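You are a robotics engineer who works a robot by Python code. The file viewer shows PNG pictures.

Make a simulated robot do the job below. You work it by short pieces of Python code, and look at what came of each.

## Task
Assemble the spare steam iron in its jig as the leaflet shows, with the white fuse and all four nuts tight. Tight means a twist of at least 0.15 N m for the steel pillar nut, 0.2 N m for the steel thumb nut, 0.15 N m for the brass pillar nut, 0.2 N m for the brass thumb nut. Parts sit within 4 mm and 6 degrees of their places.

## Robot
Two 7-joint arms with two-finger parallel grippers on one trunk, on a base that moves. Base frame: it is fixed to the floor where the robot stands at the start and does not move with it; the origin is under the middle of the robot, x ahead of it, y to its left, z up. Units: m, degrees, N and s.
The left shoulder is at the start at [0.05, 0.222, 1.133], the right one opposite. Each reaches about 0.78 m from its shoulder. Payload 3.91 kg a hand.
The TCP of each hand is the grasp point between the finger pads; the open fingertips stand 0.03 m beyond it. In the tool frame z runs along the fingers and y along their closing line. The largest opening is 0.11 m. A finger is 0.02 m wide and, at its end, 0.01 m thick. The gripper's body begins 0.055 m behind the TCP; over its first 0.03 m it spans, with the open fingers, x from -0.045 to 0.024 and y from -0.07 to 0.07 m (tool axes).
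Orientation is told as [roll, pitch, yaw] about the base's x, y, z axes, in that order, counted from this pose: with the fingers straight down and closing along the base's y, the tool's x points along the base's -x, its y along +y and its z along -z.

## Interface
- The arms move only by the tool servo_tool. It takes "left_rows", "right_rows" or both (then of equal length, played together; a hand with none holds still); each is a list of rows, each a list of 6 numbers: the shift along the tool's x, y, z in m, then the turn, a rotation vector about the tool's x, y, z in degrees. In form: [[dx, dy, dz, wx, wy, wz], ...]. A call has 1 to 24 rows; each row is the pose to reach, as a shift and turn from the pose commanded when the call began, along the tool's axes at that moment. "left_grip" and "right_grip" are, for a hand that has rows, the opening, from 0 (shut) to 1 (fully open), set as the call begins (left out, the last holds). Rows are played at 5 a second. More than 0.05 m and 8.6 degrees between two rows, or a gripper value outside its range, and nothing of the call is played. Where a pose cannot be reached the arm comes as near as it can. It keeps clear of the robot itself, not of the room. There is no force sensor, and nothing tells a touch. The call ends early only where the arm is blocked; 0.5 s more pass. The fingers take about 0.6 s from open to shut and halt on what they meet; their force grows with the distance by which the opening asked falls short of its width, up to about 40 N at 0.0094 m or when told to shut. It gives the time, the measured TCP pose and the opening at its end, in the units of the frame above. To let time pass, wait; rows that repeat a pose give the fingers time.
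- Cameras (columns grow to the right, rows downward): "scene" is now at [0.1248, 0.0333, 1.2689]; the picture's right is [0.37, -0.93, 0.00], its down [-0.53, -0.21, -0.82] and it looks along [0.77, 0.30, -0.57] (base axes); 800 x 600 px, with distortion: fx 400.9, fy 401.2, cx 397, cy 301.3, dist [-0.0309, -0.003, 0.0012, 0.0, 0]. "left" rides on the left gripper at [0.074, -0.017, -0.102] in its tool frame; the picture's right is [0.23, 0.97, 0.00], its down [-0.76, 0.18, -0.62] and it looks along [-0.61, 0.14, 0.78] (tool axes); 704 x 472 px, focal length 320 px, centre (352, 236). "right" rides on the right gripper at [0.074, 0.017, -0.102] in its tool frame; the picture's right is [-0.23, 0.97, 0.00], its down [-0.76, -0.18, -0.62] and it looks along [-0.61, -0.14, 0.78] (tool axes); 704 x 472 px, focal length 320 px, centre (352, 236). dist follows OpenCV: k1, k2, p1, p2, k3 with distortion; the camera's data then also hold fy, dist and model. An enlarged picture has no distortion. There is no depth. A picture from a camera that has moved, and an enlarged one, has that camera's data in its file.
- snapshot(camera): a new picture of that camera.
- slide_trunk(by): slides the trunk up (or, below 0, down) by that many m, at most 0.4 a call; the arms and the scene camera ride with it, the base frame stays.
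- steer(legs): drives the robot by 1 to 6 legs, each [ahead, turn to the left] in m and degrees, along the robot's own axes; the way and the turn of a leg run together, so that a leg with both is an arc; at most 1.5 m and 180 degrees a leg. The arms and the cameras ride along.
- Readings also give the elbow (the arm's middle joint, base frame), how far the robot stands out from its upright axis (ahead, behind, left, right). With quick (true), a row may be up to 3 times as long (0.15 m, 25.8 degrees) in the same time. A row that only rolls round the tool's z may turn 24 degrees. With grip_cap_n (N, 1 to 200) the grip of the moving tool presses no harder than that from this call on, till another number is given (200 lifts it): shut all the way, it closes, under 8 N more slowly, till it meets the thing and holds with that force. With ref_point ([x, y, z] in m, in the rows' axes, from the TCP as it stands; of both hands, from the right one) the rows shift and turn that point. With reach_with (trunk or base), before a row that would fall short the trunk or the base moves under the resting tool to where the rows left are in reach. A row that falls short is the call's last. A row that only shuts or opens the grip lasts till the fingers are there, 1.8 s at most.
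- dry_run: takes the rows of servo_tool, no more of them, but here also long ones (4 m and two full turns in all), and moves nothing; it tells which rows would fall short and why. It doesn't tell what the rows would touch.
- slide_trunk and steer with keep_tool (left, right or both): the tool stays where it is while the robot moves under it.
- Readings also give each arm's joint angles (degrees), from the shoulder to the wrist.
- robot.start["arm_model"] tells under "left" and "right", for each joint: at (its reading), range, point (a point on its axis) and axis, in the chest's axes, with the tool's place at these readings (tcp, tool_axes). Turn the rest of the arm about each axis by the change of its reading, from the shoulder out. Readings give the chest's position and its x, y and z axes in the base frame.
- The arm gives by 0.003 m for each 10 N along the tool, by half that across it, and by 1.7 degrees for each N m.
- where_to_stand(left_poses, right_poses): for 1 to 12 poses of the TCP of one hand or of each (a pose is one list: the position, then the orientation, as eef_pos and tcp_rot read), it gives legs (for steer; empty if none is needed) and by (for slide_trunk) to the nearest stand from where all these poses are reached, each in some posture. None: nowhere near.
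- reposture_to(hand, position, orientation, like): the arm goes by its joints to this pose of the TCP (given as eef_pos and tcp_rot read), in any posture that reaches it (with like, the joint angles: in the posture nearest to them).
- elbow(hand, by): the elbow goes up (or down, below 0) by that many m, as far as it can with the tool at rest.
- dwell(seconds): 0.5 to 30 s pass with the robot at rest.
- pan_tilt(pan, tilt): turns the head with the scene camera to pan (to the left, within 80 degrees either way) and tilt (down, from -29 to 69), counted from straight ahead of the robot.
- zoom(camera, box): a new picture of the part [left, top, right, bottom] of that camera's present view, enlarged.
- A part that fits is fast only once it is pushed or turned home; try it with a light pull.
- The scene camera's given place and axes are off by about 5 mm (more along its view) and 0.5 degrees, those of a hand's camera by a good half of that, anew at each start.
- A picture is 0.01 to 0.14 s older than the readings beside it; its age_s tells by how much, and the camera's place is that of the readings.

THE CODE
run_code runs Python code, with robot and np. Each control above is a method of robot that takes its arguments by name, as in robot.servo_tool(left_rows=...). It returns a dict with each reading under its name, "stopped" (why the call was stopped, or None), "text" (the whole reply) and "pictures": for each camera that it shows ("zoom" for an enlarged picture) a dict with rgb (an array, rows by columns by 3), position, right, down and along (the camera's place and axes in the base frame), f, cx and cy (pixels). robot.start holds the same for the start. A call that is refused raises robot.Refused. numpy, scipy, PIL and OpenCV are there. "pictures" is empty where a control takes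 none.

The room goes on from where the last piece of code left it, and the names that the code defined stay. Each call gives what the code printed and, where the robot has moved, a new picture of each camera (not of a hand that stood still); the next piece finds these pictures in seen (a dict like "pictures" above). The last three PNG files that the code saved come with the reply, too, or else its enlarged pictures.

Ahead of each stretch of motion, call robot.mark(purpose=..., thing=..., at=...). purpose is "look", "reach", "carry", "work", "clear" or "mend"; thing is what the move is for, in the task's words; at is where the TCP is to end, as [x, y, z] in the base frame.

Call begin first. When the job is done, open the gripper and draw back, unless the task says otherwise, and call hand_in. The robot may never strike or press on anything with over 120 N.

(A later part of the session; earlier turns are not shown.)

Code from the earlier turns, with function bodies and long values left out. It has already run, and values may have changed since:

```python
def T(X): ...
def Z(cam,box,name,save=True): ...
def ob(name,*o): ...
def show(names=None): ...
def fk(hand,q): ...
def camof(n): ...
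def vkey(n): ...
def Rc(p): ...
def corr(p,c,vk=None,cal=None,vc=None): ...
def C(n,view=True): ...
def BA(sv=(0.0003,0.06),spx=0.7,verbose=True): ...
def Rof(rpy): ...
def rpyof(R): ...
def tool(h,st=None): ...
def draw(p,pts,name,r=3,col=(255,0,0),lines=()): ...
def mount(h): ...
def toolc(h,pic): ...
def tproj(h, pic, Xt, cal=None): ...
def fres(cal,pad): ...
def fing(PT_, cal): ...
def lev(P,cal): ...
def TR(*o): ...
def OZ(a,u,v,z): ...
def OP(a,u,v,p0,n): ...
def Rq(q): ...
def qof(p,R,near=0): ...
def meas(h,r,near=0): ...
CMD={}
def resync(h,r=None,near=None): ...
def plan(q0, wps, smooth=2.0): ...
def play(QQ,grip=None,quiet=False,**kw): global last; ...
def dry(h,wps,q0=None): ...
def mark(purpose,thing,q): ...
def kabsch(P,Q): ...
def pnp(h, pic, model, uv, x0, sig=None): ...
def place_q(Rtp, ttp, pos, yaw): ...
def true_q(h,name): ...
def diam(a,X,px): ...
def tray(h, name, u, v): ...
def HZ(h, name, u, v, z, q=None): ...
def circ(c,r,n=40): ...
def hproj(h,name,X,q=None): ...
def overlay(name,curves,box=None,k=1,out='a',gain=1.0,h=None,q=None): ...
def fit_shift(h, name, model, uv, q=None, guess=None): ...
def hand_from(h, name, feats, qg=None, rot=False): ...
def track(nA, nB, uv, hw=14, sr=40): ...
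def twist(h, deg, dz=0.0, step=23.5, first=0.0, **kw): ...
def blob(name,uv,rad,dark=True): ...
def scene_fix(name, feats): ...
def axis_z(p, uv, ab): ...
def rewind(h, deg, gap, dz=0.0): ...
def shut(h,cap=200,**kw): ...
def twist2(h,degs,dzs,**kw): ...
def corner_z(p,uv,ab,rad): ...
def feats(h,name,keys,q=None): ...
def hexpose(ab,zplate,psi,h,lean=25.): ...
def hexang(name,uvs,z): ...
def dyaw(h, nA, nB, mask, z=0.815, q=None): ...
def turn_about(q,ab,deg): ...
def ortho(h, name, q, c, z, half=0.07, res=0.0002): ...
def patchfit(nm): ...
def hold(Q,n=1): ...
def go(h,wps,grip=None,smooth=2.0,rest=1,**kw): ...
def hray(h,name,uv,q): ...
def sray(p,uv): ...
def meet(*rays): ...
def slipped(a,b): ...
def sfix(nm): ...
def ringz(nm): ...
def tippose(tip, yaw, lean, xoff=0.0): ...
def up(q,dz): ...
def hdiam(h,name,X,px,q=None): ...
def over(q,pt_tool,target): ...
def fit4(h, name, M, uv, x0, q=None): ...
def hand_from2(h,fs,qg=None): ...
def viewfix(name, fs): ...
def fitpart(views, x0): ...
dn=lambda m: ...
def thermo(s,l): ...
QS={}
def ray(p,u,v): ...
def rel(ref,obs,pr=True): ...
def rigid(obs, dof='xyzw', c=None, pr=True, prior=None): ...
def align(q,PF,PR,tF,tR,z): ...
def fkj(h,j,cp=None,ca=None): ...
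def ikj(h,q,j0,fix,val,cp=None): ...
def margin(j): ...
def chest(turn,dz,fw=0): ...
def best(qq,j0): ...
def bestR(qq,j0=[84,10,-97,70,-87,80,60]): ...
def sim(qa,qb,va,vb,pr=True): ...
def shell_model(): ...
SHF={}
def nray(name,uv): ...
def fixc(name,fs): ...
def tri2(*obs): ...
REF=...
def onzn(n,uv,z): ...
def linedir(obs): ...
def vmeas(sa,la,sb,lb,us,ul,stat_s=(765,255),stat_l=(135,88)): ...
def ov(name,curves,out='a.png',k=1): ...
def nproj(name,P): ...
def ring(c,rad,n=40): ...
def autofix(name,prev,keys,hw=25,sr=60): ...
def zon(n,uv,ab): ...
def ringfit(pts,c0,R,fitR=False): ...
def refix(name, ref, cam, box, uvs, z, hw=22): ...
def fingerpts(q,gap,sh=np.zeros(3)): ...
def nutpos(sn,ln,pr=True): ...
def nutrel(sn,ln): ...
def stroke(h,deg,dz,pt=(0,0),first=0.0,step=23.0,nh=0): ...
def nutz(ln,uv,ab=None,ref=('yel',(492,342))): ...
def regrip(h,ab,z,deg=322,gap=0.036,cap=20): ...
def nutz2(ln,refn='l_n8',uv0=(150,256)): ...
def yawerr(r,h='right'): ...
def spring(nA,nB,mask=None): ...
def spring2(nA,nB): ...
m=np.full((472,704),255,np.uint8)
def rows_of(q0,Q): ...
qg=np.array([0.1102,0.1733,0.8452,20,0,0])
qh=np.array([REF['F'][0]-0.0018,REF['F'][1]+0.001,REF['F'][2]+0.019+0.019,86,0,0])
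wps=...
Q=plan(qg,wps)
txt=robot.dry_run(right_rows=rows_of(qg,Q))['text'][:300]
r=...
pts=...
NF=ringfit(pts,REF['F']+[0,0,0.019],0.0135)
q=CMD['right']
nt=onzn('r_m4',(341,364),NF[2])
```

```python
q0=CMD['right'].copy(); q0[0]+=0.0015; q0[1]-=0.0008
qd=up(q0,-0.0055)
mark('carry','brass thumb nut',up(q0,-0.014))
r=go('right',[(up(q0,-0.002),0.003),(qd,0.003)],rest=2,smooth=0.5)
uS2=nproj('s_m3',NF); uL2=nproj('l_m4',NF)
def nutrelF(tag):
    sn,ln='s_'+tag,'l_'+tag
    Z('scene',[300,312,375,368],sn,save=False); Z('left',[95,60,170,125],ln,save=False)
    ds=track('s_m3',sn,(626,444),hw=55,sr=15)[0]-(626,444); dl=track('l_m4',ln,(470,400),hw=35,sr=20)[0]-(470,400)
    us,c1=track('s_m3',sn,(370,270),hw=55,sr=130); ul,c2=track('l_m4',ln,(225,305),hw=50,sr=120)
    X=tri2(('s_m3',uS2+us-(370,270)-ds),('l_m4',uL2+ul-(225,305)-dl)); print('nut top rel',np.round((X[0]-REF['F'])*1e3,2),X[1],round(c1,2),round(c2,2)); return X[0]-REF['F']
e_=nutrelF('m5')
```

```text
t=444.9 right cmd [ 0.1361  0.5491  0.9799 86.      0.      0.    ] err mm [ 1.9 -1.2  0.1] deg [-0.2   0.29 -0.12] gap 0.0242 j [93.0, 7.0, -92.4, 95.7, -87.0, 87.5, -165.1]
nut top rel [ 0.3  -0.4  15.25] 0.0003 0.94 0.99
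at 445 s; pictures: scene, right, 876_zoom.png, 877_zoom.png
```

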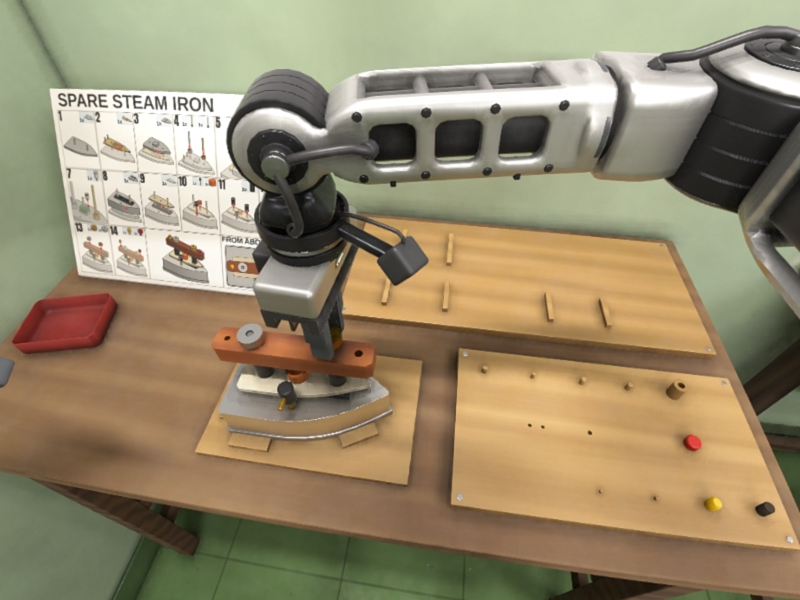

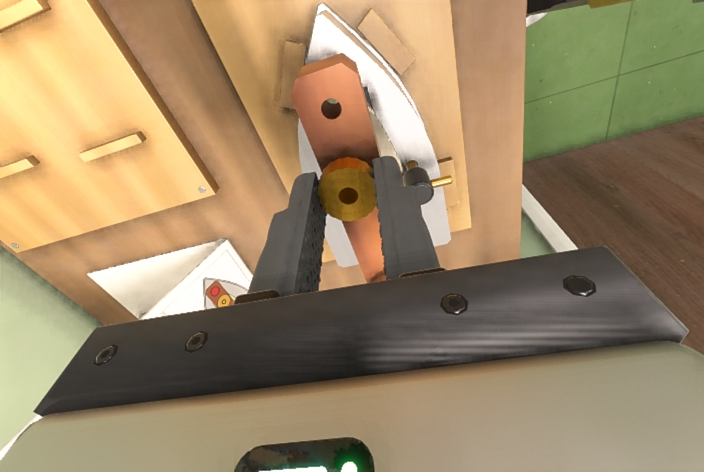

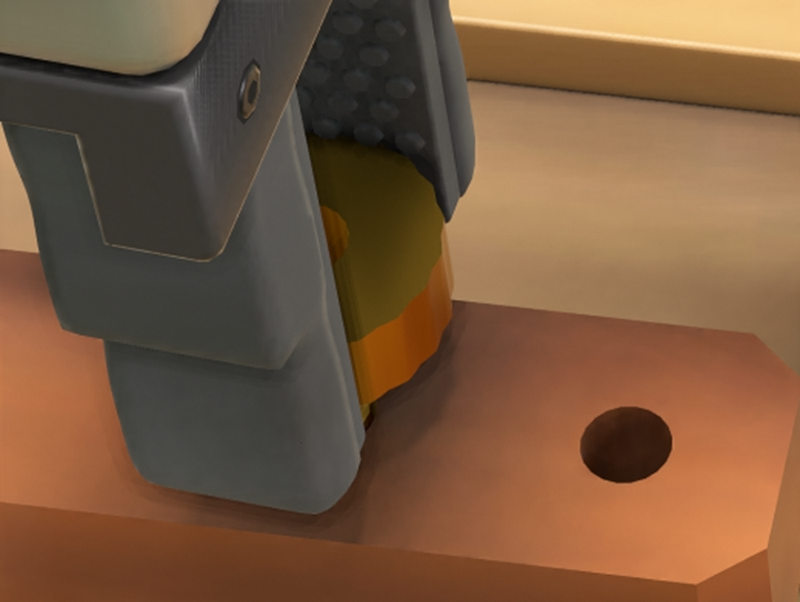

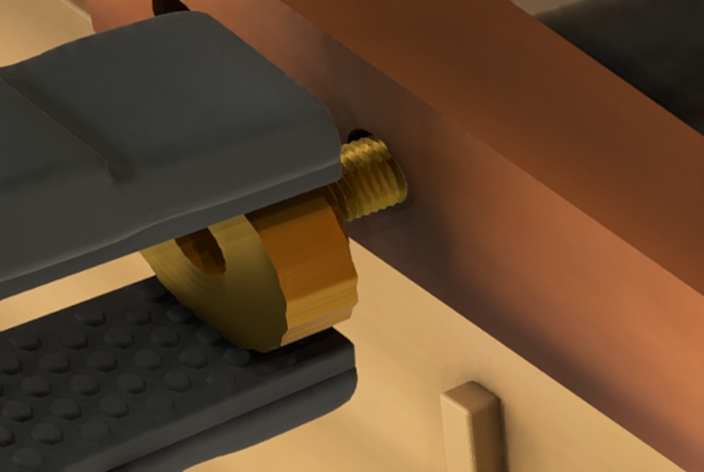

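```python
q0=CMD['right'].copy(); q0[0]-=0.0002; q0[1]+=0.0003
qd=up(q0,-0.0088)
r=go('right',[(qd,0.0022)],rest=1,smooth=0.5)
e_=nutrelF('m6')
Z('right',[292,130,412,240],'r_m6'); QS['r_m6']=CMD['right'].copy()
```

```text
t=446.2 right cmd [ 0.1359  0.5494  0.9711 86.      0.      0.    ] err mm [ 0.2 -1.2  0.9] deg [-0.2   0.28 -0.22] gap 0.0248 j [92.3, 7.1, -93.0, 96.0, -87.9, 86.7, -165.0]
nut top rel [-0.43  0.18  8.64] 0.0011 0.78 0.97
at 446 s; pictures: scene, right, r_m6.png
```

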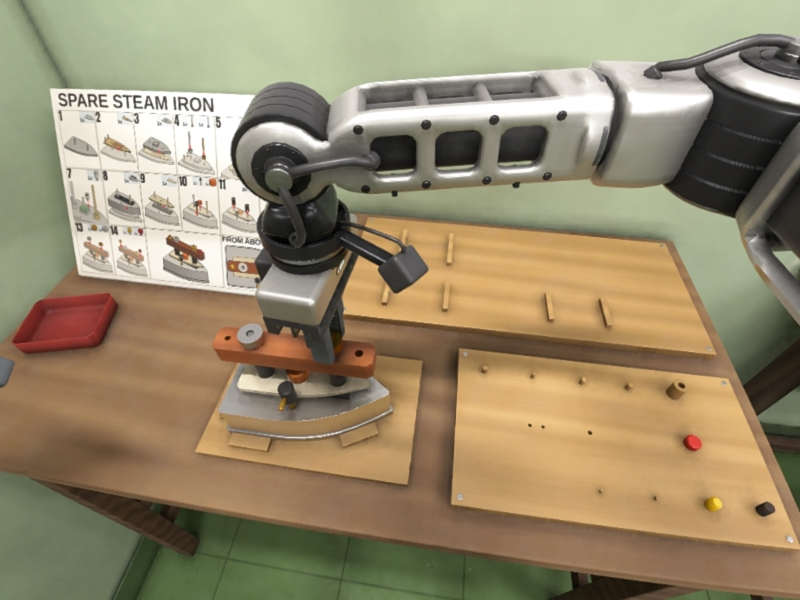

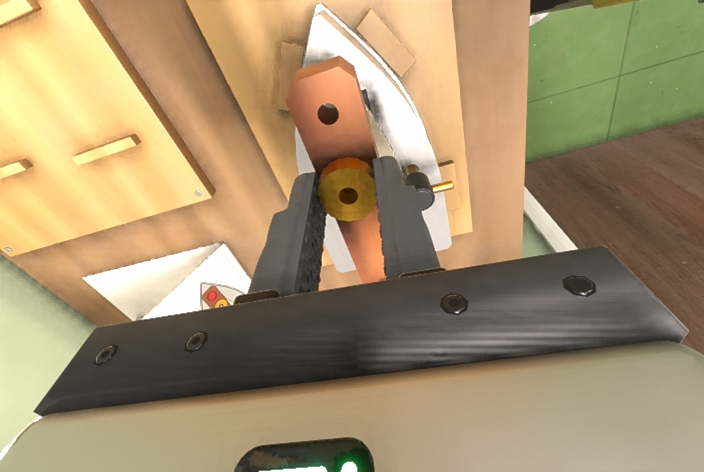

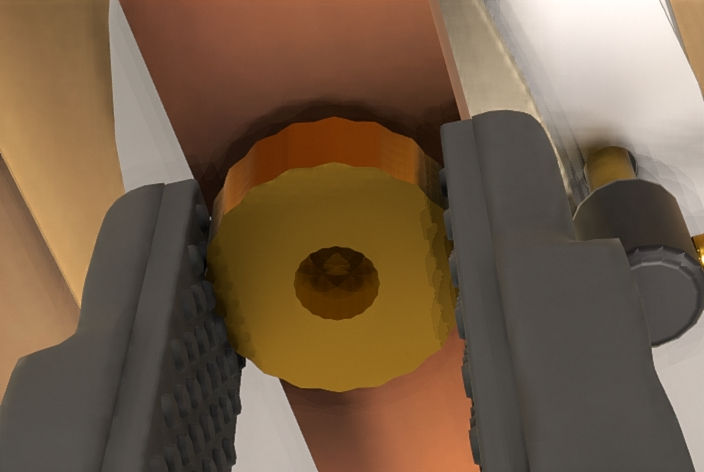

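```python
NTb=np.array([0.0012,0.0002,0.018])
mark('work','brass thumb nut',CMD['right'])
r=play({'right':stroke('right',330,-0.0010,NTb[:2],step=23.6,nh=1)})
Z('left',[95,50,170,105],'l_m7'); 
q=CMD['right']; cF=(q[:3]+Rq(q)@NTb)[:2]; print(cF)
Z('right',[292,130,412,240],'r_m7'); QS['r_m7']=CMD['right'].copy()
```

```text
t=449.4 right cmd [   0.1353    0.5494    0.9701 -244.        0.        0.    ] err mm [-0.2 -0.8  0.8] deg [-0.1  -0.   -0.22] gap 0.0243 j [98.9, 6.3, -99.2, 96.1, -82.0, 80.8, 164.6]
[0.1356 0.5482]
at 449 s; pictures: scene, right, l_m7.png, r_m7.png
```

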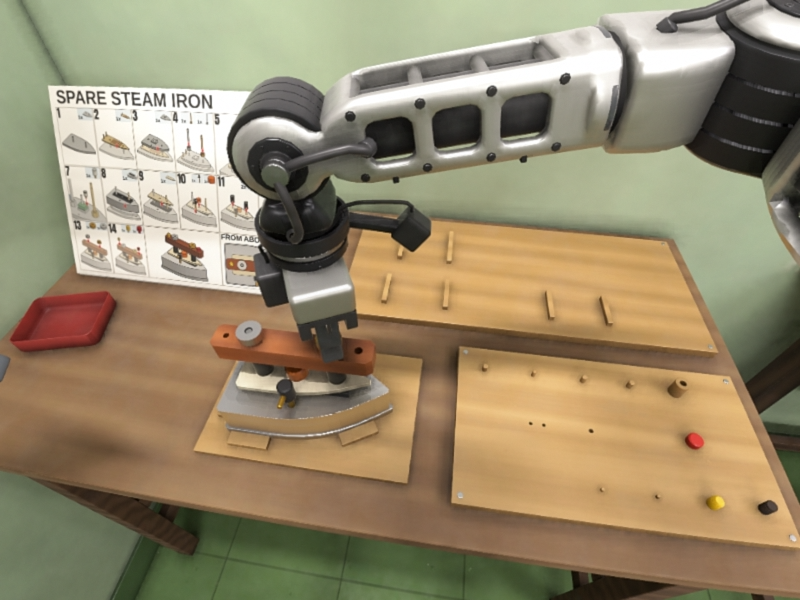

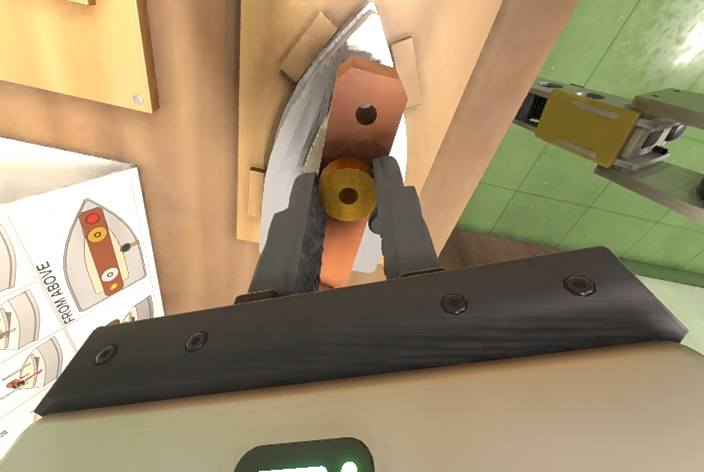

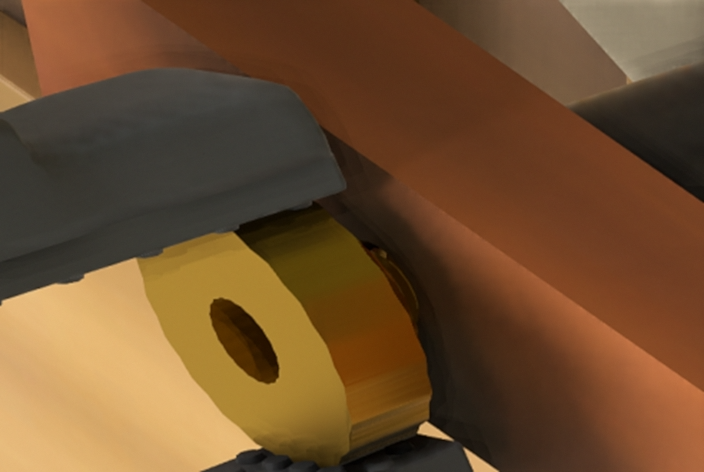

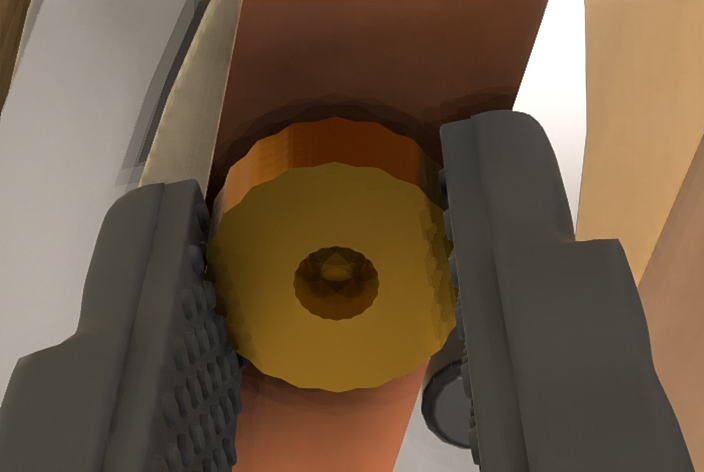

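```python
def nutzF(ln,uv=None,refn='l_m7',uv0=(244,340)):
    d=track('l_m3',ln,(615,85),hw=40,sr=20)[0]-(615,85)
    if uv is None: uv,c_=track(refn,ln,uv0,hw=50,sr=70)
    z,off=zon('l_m3',np.array(uv)-d,REF['F'][:2]); print('nut top over pillar mm',round((z-REF['F'][2])*1e3,2),off,np.round(d,1)); return (z-REF['F'][2])*1e3
h1=nutzF('l_m7',(244,340))
def regrip(h,ab,z,deg=330,gap=0.036,cap=20):
    q=CMD[h].copy(); q1=q.copy(); q1[:2]=ab; q1[2]=z
    n=int(np.ceil(deg/23.7)); Q=[q]
    for s in np.arange(1,n+1)/n:
        x=q.copy(); x[3]+=deg*s; x[:3]=q[:3]+(q1[:3]-q[:3])*min(1,s*n/6); Q.append(x)
    play({h:np.array(Q)},grip={h:gap},grip_cap_n=200,quiet=True)
    return shut(h,cap)
cF=np.array([0.1354,0.5488])
r=regrip('right',cF,CMD['right'][2]+0.0022)
r=play({'right':stroke('right',330,-0.00115,first=-0.001,step=23.6,nh=1)})
Z('left',[95,50,170,105],'l_m8',save=False); h2=nutzF('l_m8')
if 0.8<h1-h2<1.6:
    r=regrip('right',cF,CMD['right'][2]+0.001)
    r=play({'right':stroke('right',330,-0.00115,first=-0.001,step=23.6,nh=1)})
    Z('left',[95,50,170,105],'l_m9'); h3=nutzF('l_m9')
Z('right',[292,130,412,240],'r_m9'); QS['r_m9']=CMD['right'].copy()
```

```text
nut top over pillar mm 6.26 [0.2 0.2] [0.7 2.3]
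t=454.1 right cmd [ 0.1354  0.5488  0.9723 86.      0.      0.    ] err mm [ 0.5 -0.7  0.2] deg [-0.1   0.09 -0.21] gap 0.026 j [91.5, 7.1, -92.3, 96.1, -88.7, 87.6, -165.1]
t=457.8 right cmd [   0.1354    0.5488    0.9701 -244.        0.        0.    ] err mm [ 1.1 -1.3  1.6] deg [-0.3   0.09  0.04] gap 0.0255 j [97.9, 6.3, -99.0, 96.0, -83.0, 81.2, 164.8]
nut top over pillar mm 5.13 [0.1 0.1] [-1.4 -0.6]
t=462.2 right cmd [ 0.1354  0.5488  0.9711 86.      0.      0.    ] err mm [ 0.8 -1.7  0.9] deg [-0.    0.11  0.09] gap 0.0262 j [91.3, 7.1, -92.1, 96.1, -88.8, 87.8, -165.0]
t=465.6 right cmd [   0.1354    0.5488    0.969  -244.        0.        0.    ] err mm [-0.3 -1.4  0.3] deg [-0.2  -0.14 -0.4 ] gap 0.0262 j [97.5, 6.6, -98.7, 96.3, -83.5, 81.2, 164.8]
nut top over pillar mm 3.97 [0.2 0.2] [1.1 1.7]
at 466 s; pictures: scene, l_m9.png, r_m9.png
```

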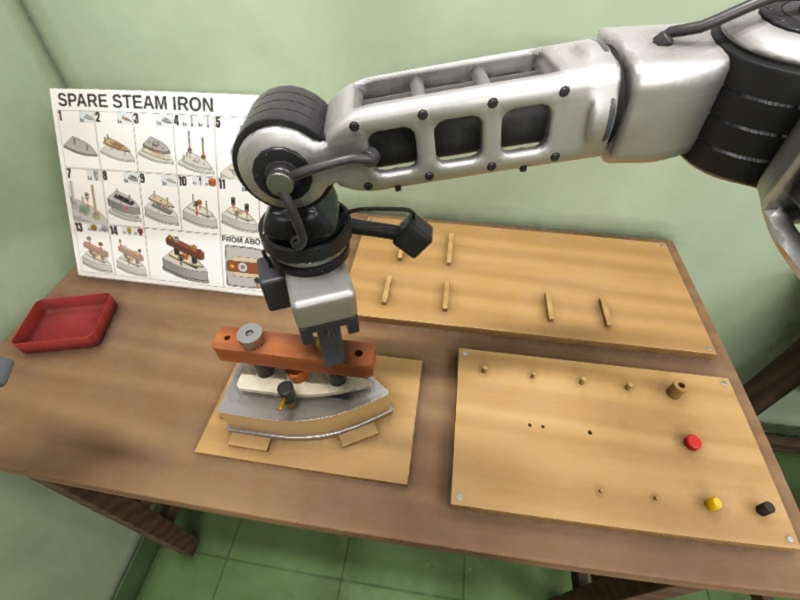

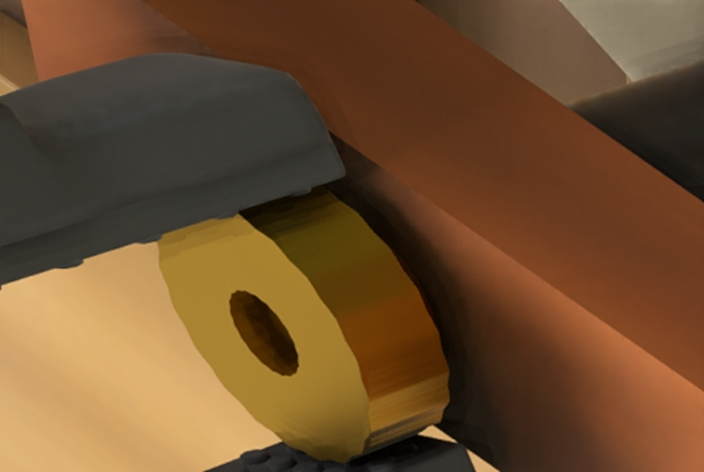

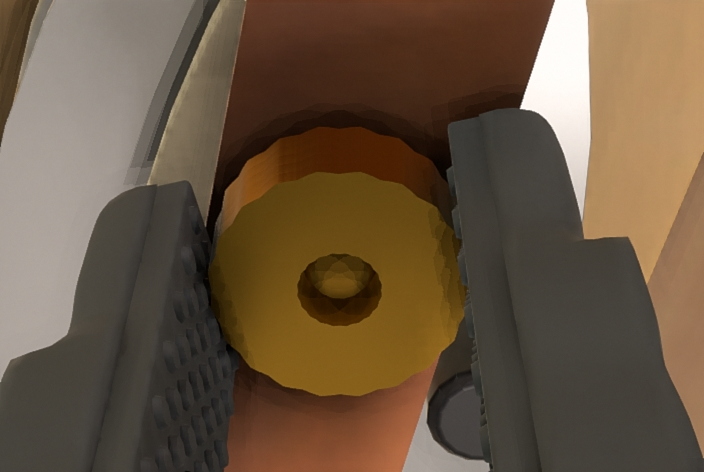

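```python
cF=np.array([0.1354,0.5495])
r=regrip('right',cF,CMD['right'][2]+0.001)
r=play({'right':stroke('right',330,-0.00115,first=-0.0008,step=23.6,nh=1)})
Z('left',[95,50,170,105],'l_m10',save=False); h4=nutzF('l_m10')
r=regrip('right',cF,CMD['right'][2]+0.0008,cap=22)
Z('right',[292,130,412,240],'r_m11'); QS['r_m11']=CMD['right'].copy()
Q=stroke('right',276,-0.0005,first=-0.0005,step=23.0,nh=2)
r=play({'right':Q})
Z('right',[100,0,600,240],'r_m12w',save=False); QS['r_m12w']=CMD['right'].copy()
Z('right',[292,130,412,240],'r_m12'); QS['r_m12']=CMD['right'].copy()
Z('left',[95,50,170,105],'l_m12')
```

```text
t=470.4 right cmd [ 0.1354  0.5495  0.97   86.      0.      0.    ] err mm [ 0.7 -1.   0.4] deg [ 0.1   0.19 -0.21] gap 0.0245 j [91.2, 7.1, -92.0, 95.9, -88.9, 87.7, -165.3]
t=473.7 right cmd [   0.1354    0.5495    0.968  -244.        0.        0.    ] err mm [ 1.2 -2.4  1.5] deg [-0.2  -0.18 -0.09] gap 0.0245 j [97.2, 6.3, -98.4, 96.0, -83.8, 81.7, 164.9]
nut top over pillar mm 2.92 [0.2 0.2] [-0.6 -0.3]
t=478.2 right cmd [ 0.1354  0.5495  0.9688 86.      0.      0.    ] err mm [ 1.5 -2.3  0.7] deg [-0.2   0.21  0.09] gap 0.0258 j [91.2, 6.8, -92.1, 95.7, -88.8, 87.9, -165.0]
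t=481.2 right cmd [   0.1354    0.5495    0.9678 -190.        0.        0.    ] err mm [ 0.4 -2.1 -0. ] deg [-0.1  -0.13 -0.18] gap 0.0258 j [95.4, 6.6, -96.6, 96.1, -85.5, 83.4, 110.9]
at 481 s; pictures: scene, right, r_m11.png, r_m12.png, l_m12.png
```

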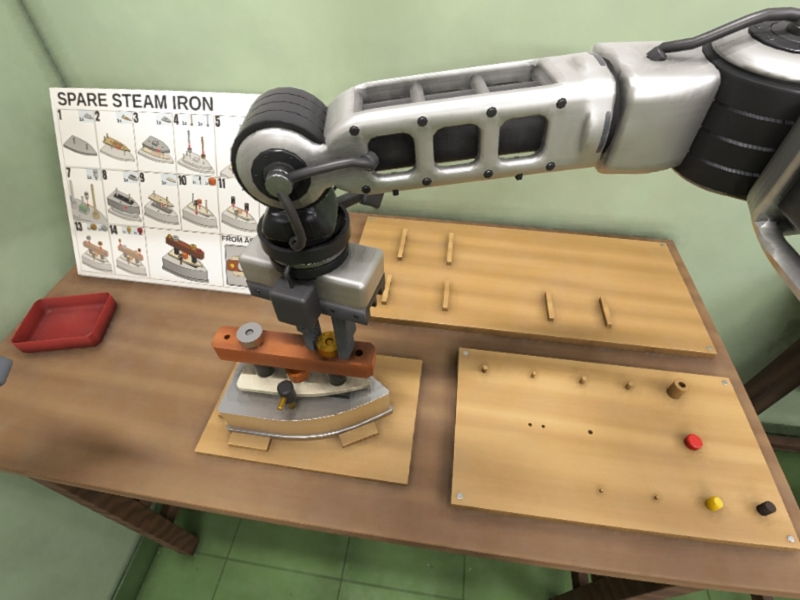

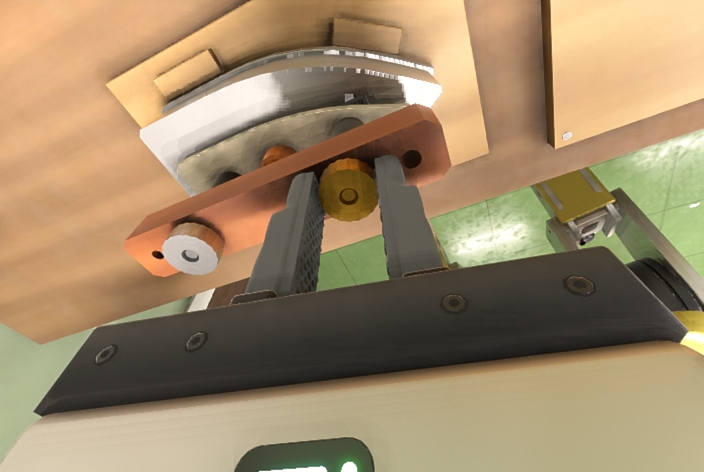

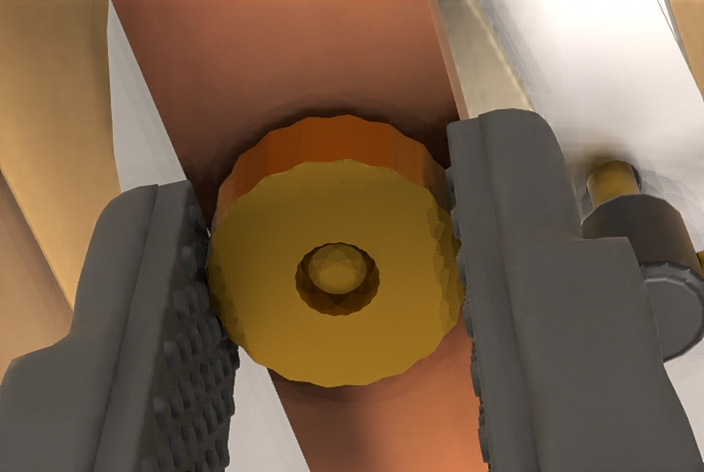

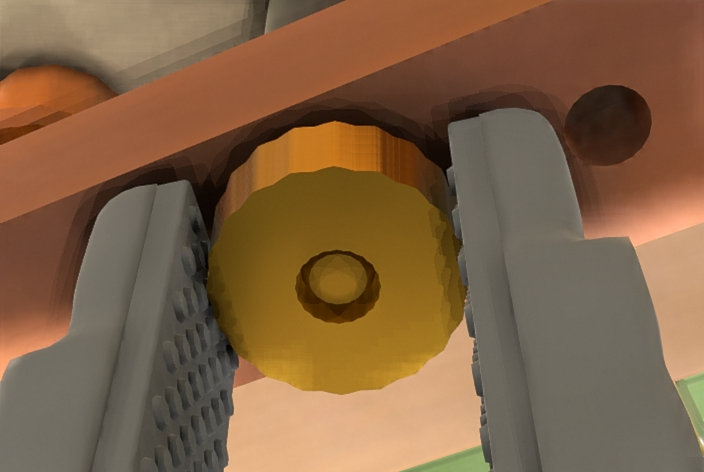

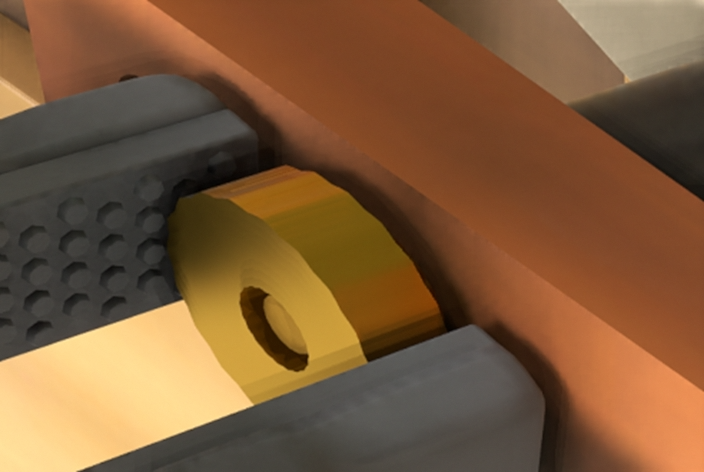

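```python
import inspect
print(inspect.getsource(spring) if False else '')
mark('clear','brass thumb nut',CMD['right'])
r=play({'right':np.array([CMD['right']]*2)},grip={'right':0.036},grip_cap_n=200)
Z('right',[100,0,600,240],'r_m13w'); QS['r_m13w']=CMD['right'].copy()
try:
    print(m.shape, m.dtype, m.mean())
    print(spring('r_m12w','r_m13w',m))
except Exception as e:
    import traceback; traceback.print_exc()
```

```text
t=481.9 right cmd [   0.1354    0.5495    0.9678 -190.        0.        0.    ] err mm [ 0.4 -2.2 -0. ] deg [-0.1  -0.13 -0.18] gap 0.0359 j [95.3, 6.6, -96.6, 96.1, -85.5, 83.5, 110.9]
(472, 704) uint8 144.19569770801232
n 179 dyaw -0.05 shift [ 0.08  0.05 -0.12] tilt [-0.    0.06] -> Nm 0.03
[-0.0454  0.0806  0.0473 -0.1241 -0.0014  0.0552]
at 482 s; pictures: scene, right, r_m13w.png
```

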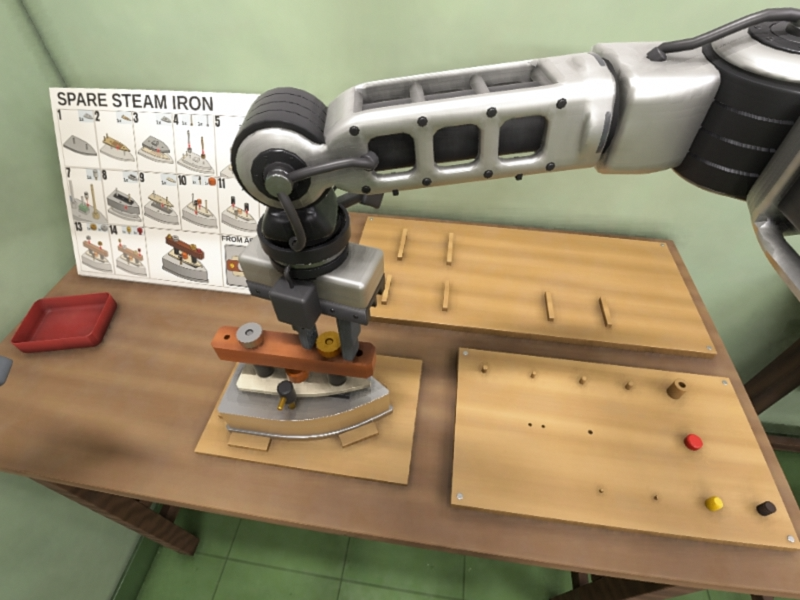

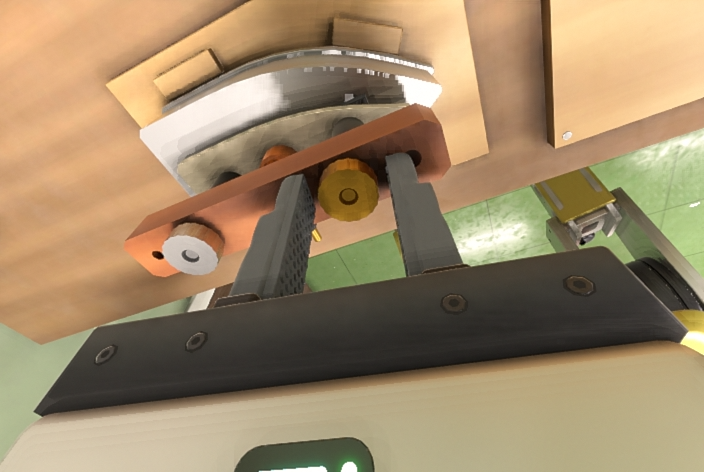

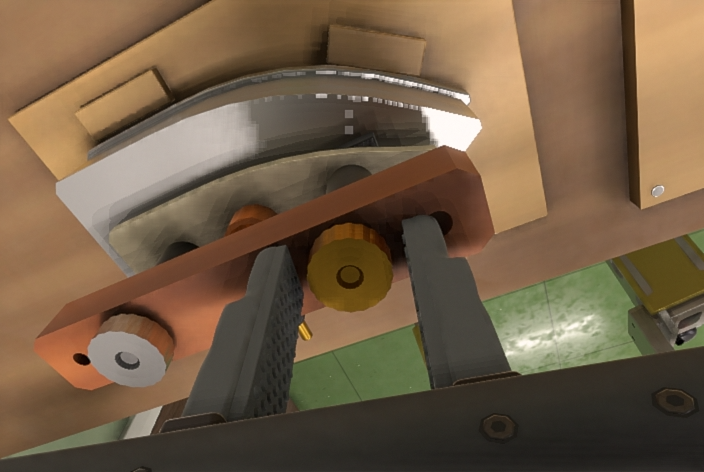

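```python
import os,glob
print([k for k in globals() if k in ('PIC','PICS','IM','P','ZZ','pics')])
print(sorted([k for k in QS if k.startswith('r_m')]))
for k in sorted([k for k in QS if k.startswith('r_m')]): print(k,np.round(QS[k],4))
Z('right',[290,130,410,240],'r_m13z'); QS['r_m13z']=CMD['right'].copy()
Z('scene',[290,315,370,375],'s_m13z')
Z('left',[95,50,170,105],'l_m13z')
```

```text
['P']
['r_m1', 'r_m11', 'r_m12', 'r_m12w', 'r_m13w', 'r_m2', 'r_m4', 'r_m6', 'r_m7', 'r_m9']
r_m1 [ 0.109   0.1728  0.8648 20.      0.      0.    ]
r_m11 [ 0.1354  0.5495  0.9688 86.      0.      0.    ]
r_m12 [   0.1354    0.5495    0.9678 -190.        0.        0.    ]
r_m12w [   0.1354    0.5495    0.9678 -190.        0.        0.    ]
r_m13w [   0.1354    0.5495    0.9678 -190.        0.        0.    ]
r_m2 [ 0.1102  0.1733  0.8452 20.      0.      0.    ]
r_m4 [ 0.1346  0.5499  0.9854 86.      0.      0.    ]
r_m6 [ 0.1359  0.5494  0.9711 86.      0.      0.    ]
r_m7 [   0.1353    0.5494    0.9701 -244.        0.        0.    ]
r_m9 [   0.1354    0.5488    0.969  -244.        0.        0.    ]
at 482 s; pictures: r_m13z.png, s_m13z.png, l_m13z.png
```

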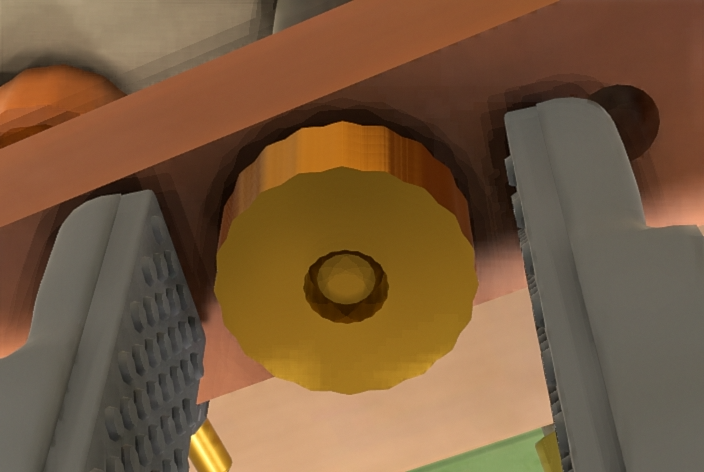

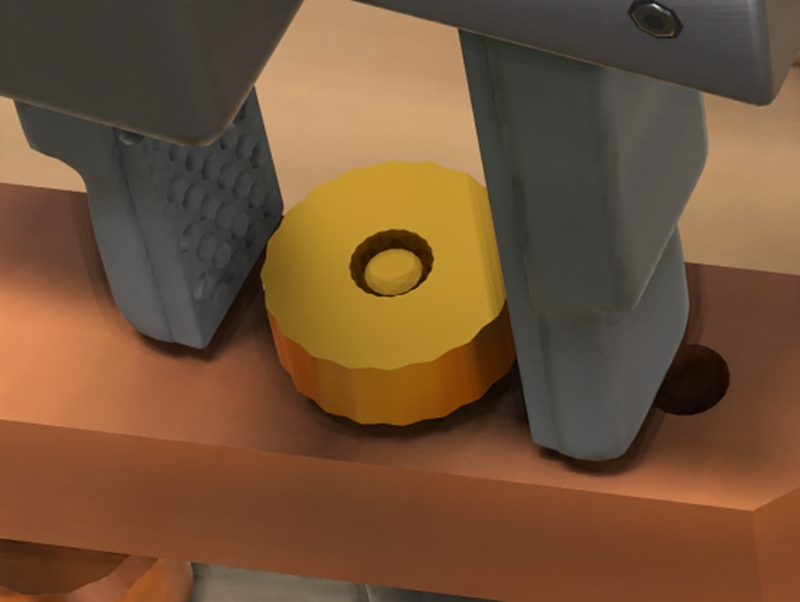

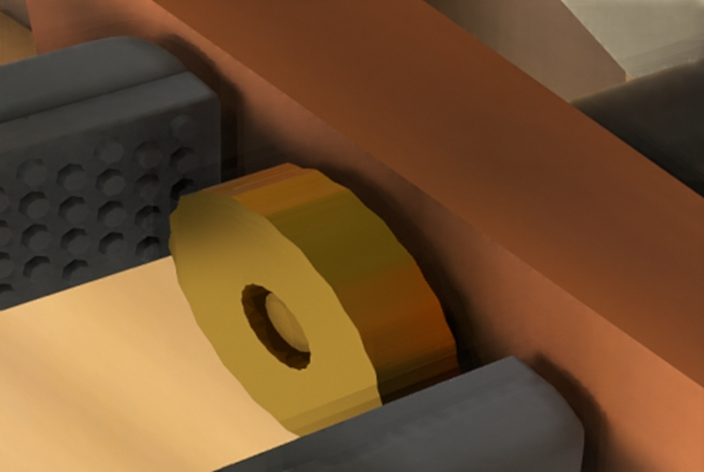

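```python
Z('scene',[235,315,275,355],'s_m14a')
Z('scene',[309,324,349,364],'s_m14b')
Z('right',[150,205,240,295],'r_m14a'); QS['r_m14a']=CMD['right'].copy()
```

```text
at 482 s; pictures: s_m14a.png, s_m14b.png, r_m14a.png
```

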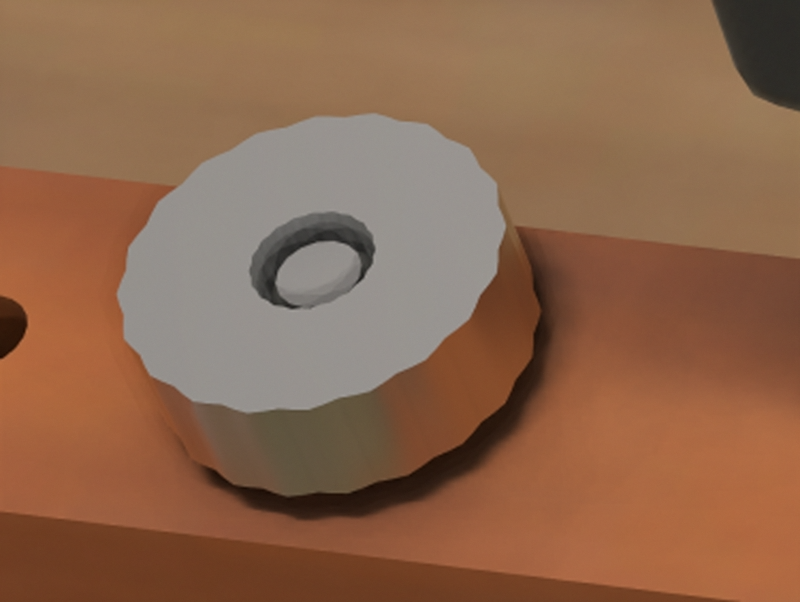

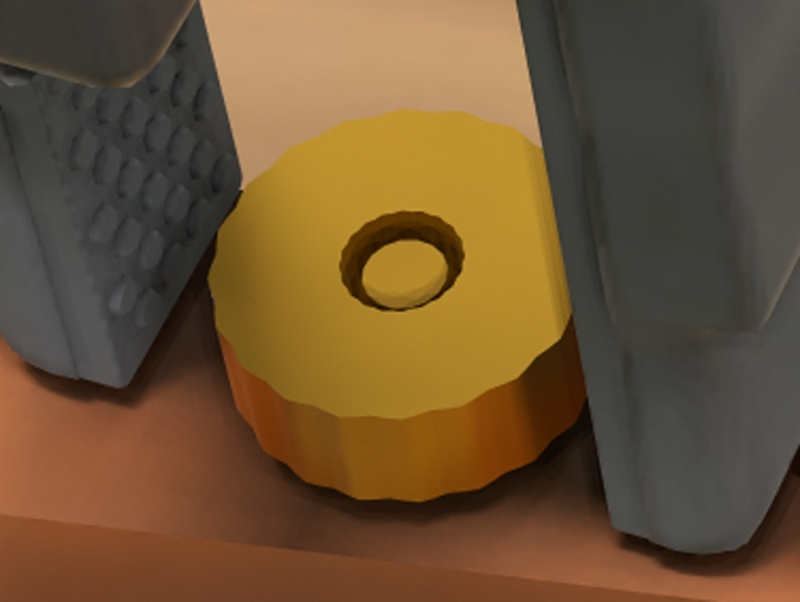

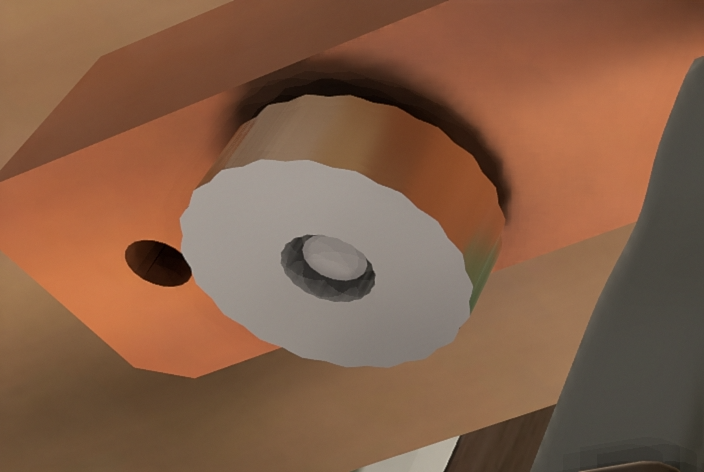

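```python
q=CMD['right'].copy(); qe=q.copy(); qe[3]-=54
mark('work','brass thumb nut',qe)
shut('right',22)
Z('right',[290,130,410,240],'r_m15a',save=True); QS['r_m15a']=CMD['right'].copy()
Q=np.array([q+np.array([0,0,0,-d,0,0]) for d in (10,22,34,44,51,54,54)])
play({'right':Q})
Z('right',[290,130,410,240],'r_m15b'); QS['r_m15b']=CMD['right'].copy()
Z('right',[100,0,600,240],'r_m15w'); QS['r_m15w']=CMD['right'].copy()
```

```text
t=482.8 right cmd [   0.1354    0.5495    0.9678 -190.        0.        0.    ] err mm [ 0.4 -2.1 -0. ] deg [-0.1  -0.13 -0.18] gap 0.0259 j [95.3, 6.6, -96.6, 96.0, -85.5, 83.5, 110.9]
t=484.4 right cmd [   0.1354    0.5495    0.9678 -244.        0.        0.    ] err mm [ 0.1 -1.8 -0. ] deg [ 0.   -0.22  0.  ] gap 0.026 j [96.3, 6.4, -97.7, 96.0, -84.6, 82.5, 164.9]
at 484 s; pictures: scene, right, r_m15a.png, r_m15b.png, r_m15w.png
```

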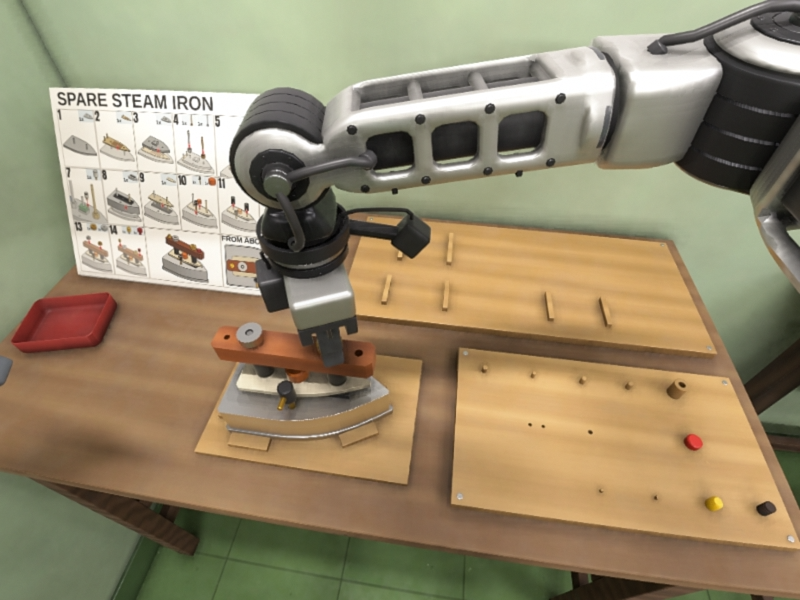

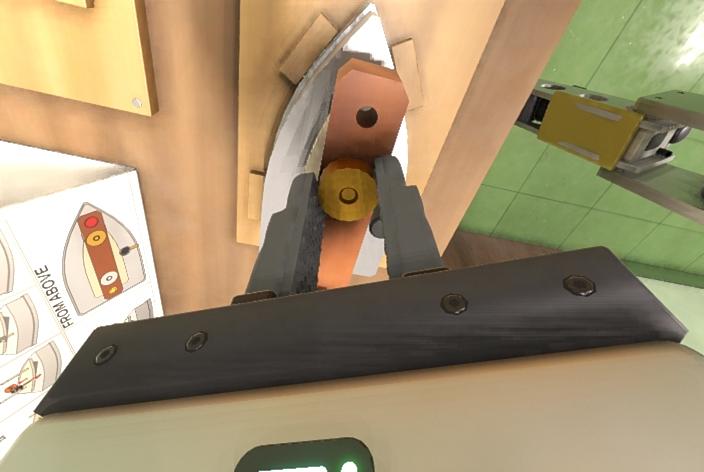

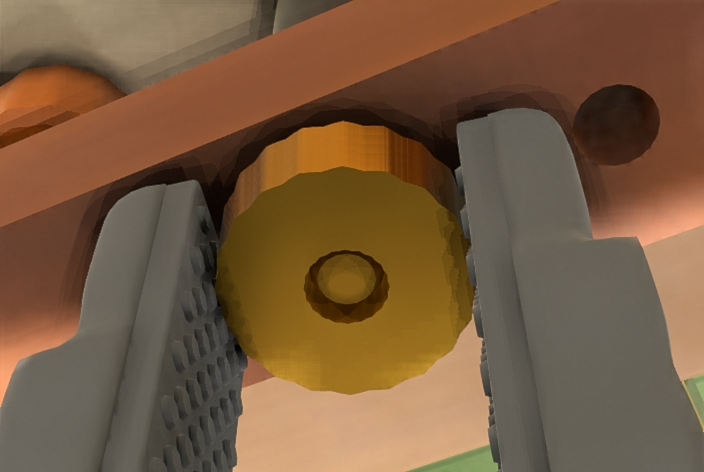

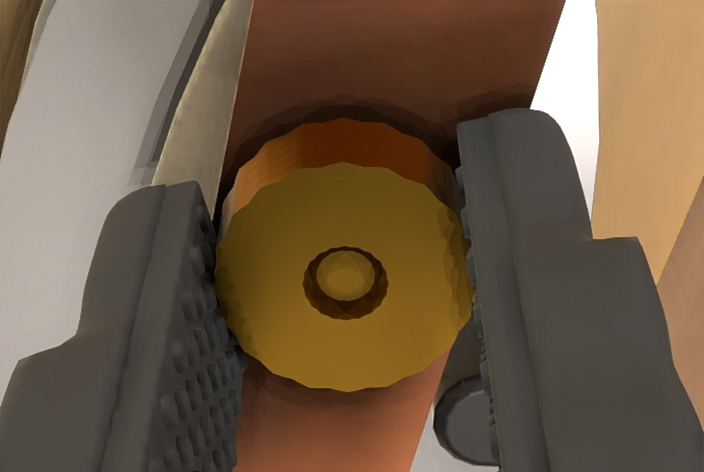

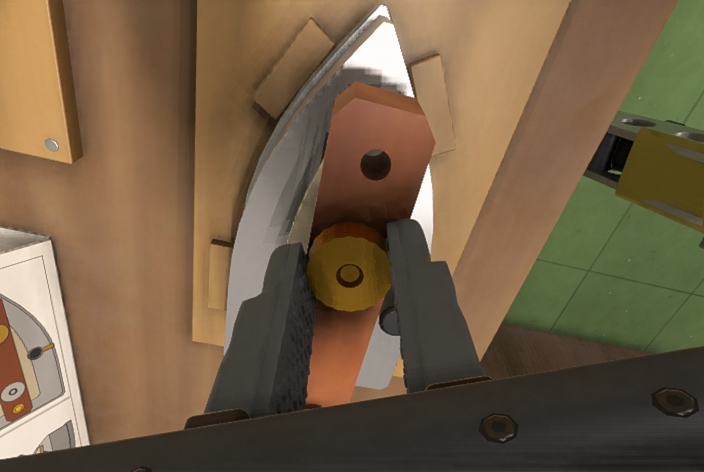

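```python
mark('clear','brass thumb nut',CMD['right'])
r=play({'right':np.array([CMD['right']]*2)},grip={'right':0.036},grip_cap_n=200)
Z('right',[100,0,600,240],'r_m16w'); QS['r_m16w']=CMD['right'].copy()
Z('right',[290,130,410,240],'r_m16b'); QS['r_m16b']=CMD['right'].copy()
print(spring('r_m15w','r_m16w',m))
```

```text
t=485.1 right cmd [   0.1354    0.5495    0.9678 -244.        0.        0.    ] err mm [ 0.1 -1.8 -0. ] deg [-0.1  -0.18 -0.09] gap 0.0358 j [96.3, 6.4, -97.7, 96.0, -84.6, 82.5, 164.9]
n 95 dyaw -0.24 shift [-0.09 -0.12  0.24] tilt [0.01 0.01] -> Nm 0.14
[-0.2442 -0.0897 -0.1195  0.238   0.0108  0.0068]
at 485 s; pictures: scene, right, r_m16w.png, r_m16b.png
```

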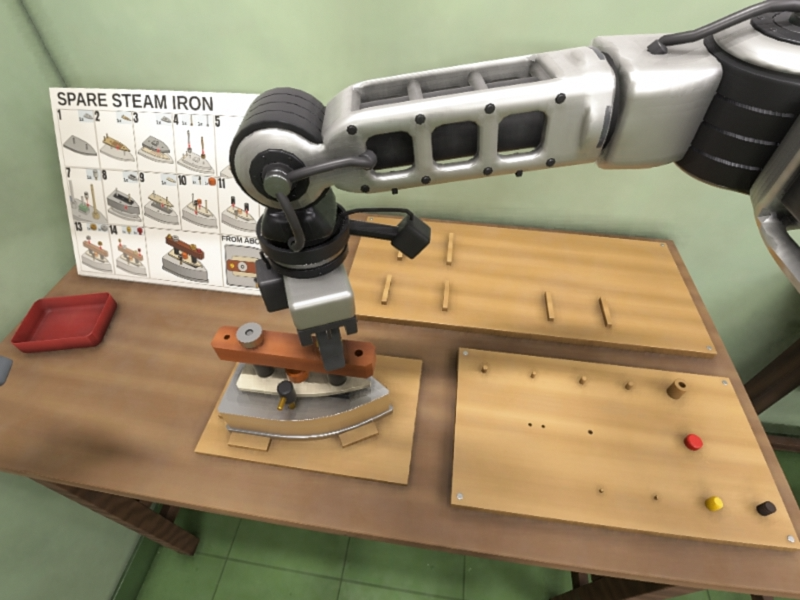

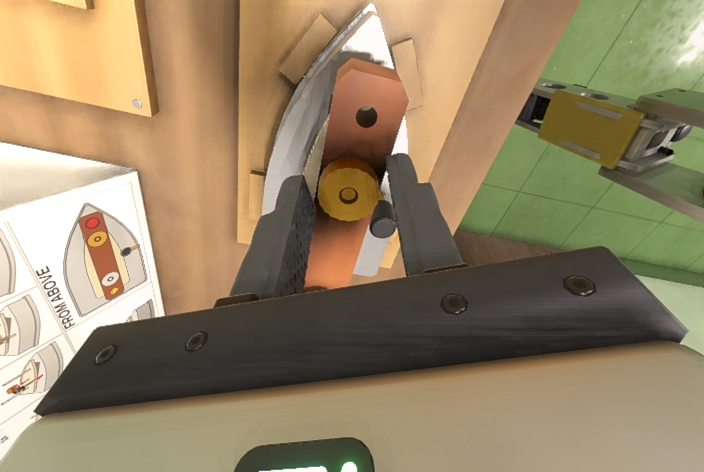

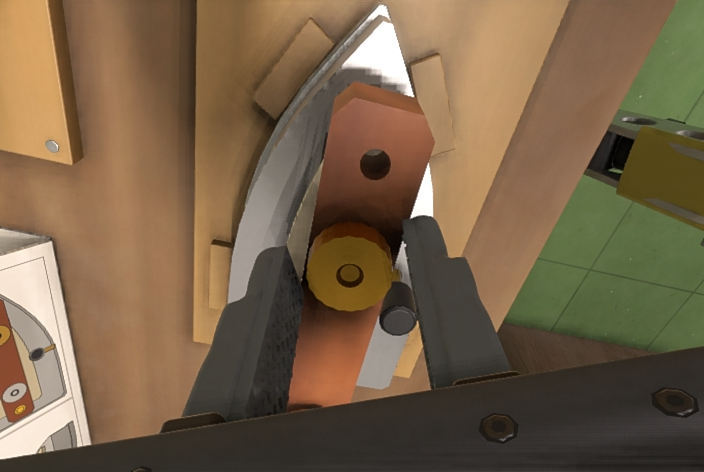

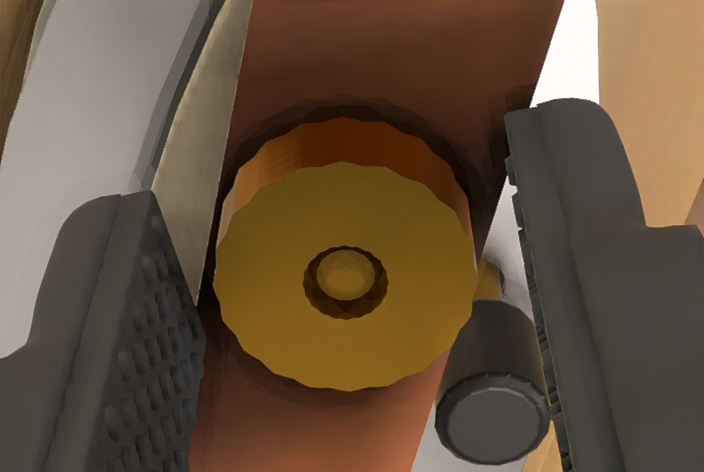

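```python
q=CMD['right'].copy()
qb=q.copy(); qb[3]+=70
mark('reach','brass thumb nut',qb)
Q=np.array([q+np.array([0,0,0,d,0,0]) for d in (14,37,58,70)])
play({'right':Q})
mark('work','brass thumb nut',q)
shut('right',22)
Z('right',[290,130,410,240],'r_m17a',save=True); QS['r_m17a']=CMD['right'].copy()
Q=np.array([qb+np.array([0,0,0,-d,0,0]) for d in (10,24,38,50,60,67,70,70)])
play({'right':Q})
Z('right',[290,130,410,240],'r_m17b'); QS['r_m17b']=CMD['right'].copy()
Z('right',[100,0,600,240],'r_m17w'); QS['r_m17w']=CMD['right'].copy()
print(spring('r_m17w','r_m16w',m))
```

```text
t=486.3 right cmd [   0.1354    0.5495    0.9678 -174.        0.        0.    ] err mm [-0.1 -1.9  0.1] deg [-0.1  0.   0. ] gap 0.0358 j [94.5, 6.7, -95.8, 96.0, -86.1, 84.3, 95.0]
t=487.0 right cmd [   0.1354    0.5495    0.9678 -174.        0.        0.    ] err mm [ 0.  -2.1  0.1] deg [ 0.    0.01 -0.1 ] gap 0.0248 j [94.5, 6.7, -95.8, 96.0, -86.1, 84.3, 94.8]
t=488.8 right cmd [   0.1354    0.5495    0.9678 -244.        0.        0.    ] err mm [ 0.5 -2.4  0.4] deg [ 0.1  -0.04  0.09] gap 0.0261 j [95.7, 6.5, -97.0, 95.9, -85.0, 83.3, 164.7]
n 108 dyaw -0.3 shift [-0.59  0.46 -0.05] tilt [ 0.11 -0.1 ] -> Nm 0.18
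[-0.2994 -0.5915  0.4642 -0.0496  0.112  -0.0988]
at 489 s; pictures: scene, right, r_m17a.png, r_m17b.png, r_m17w.png
```

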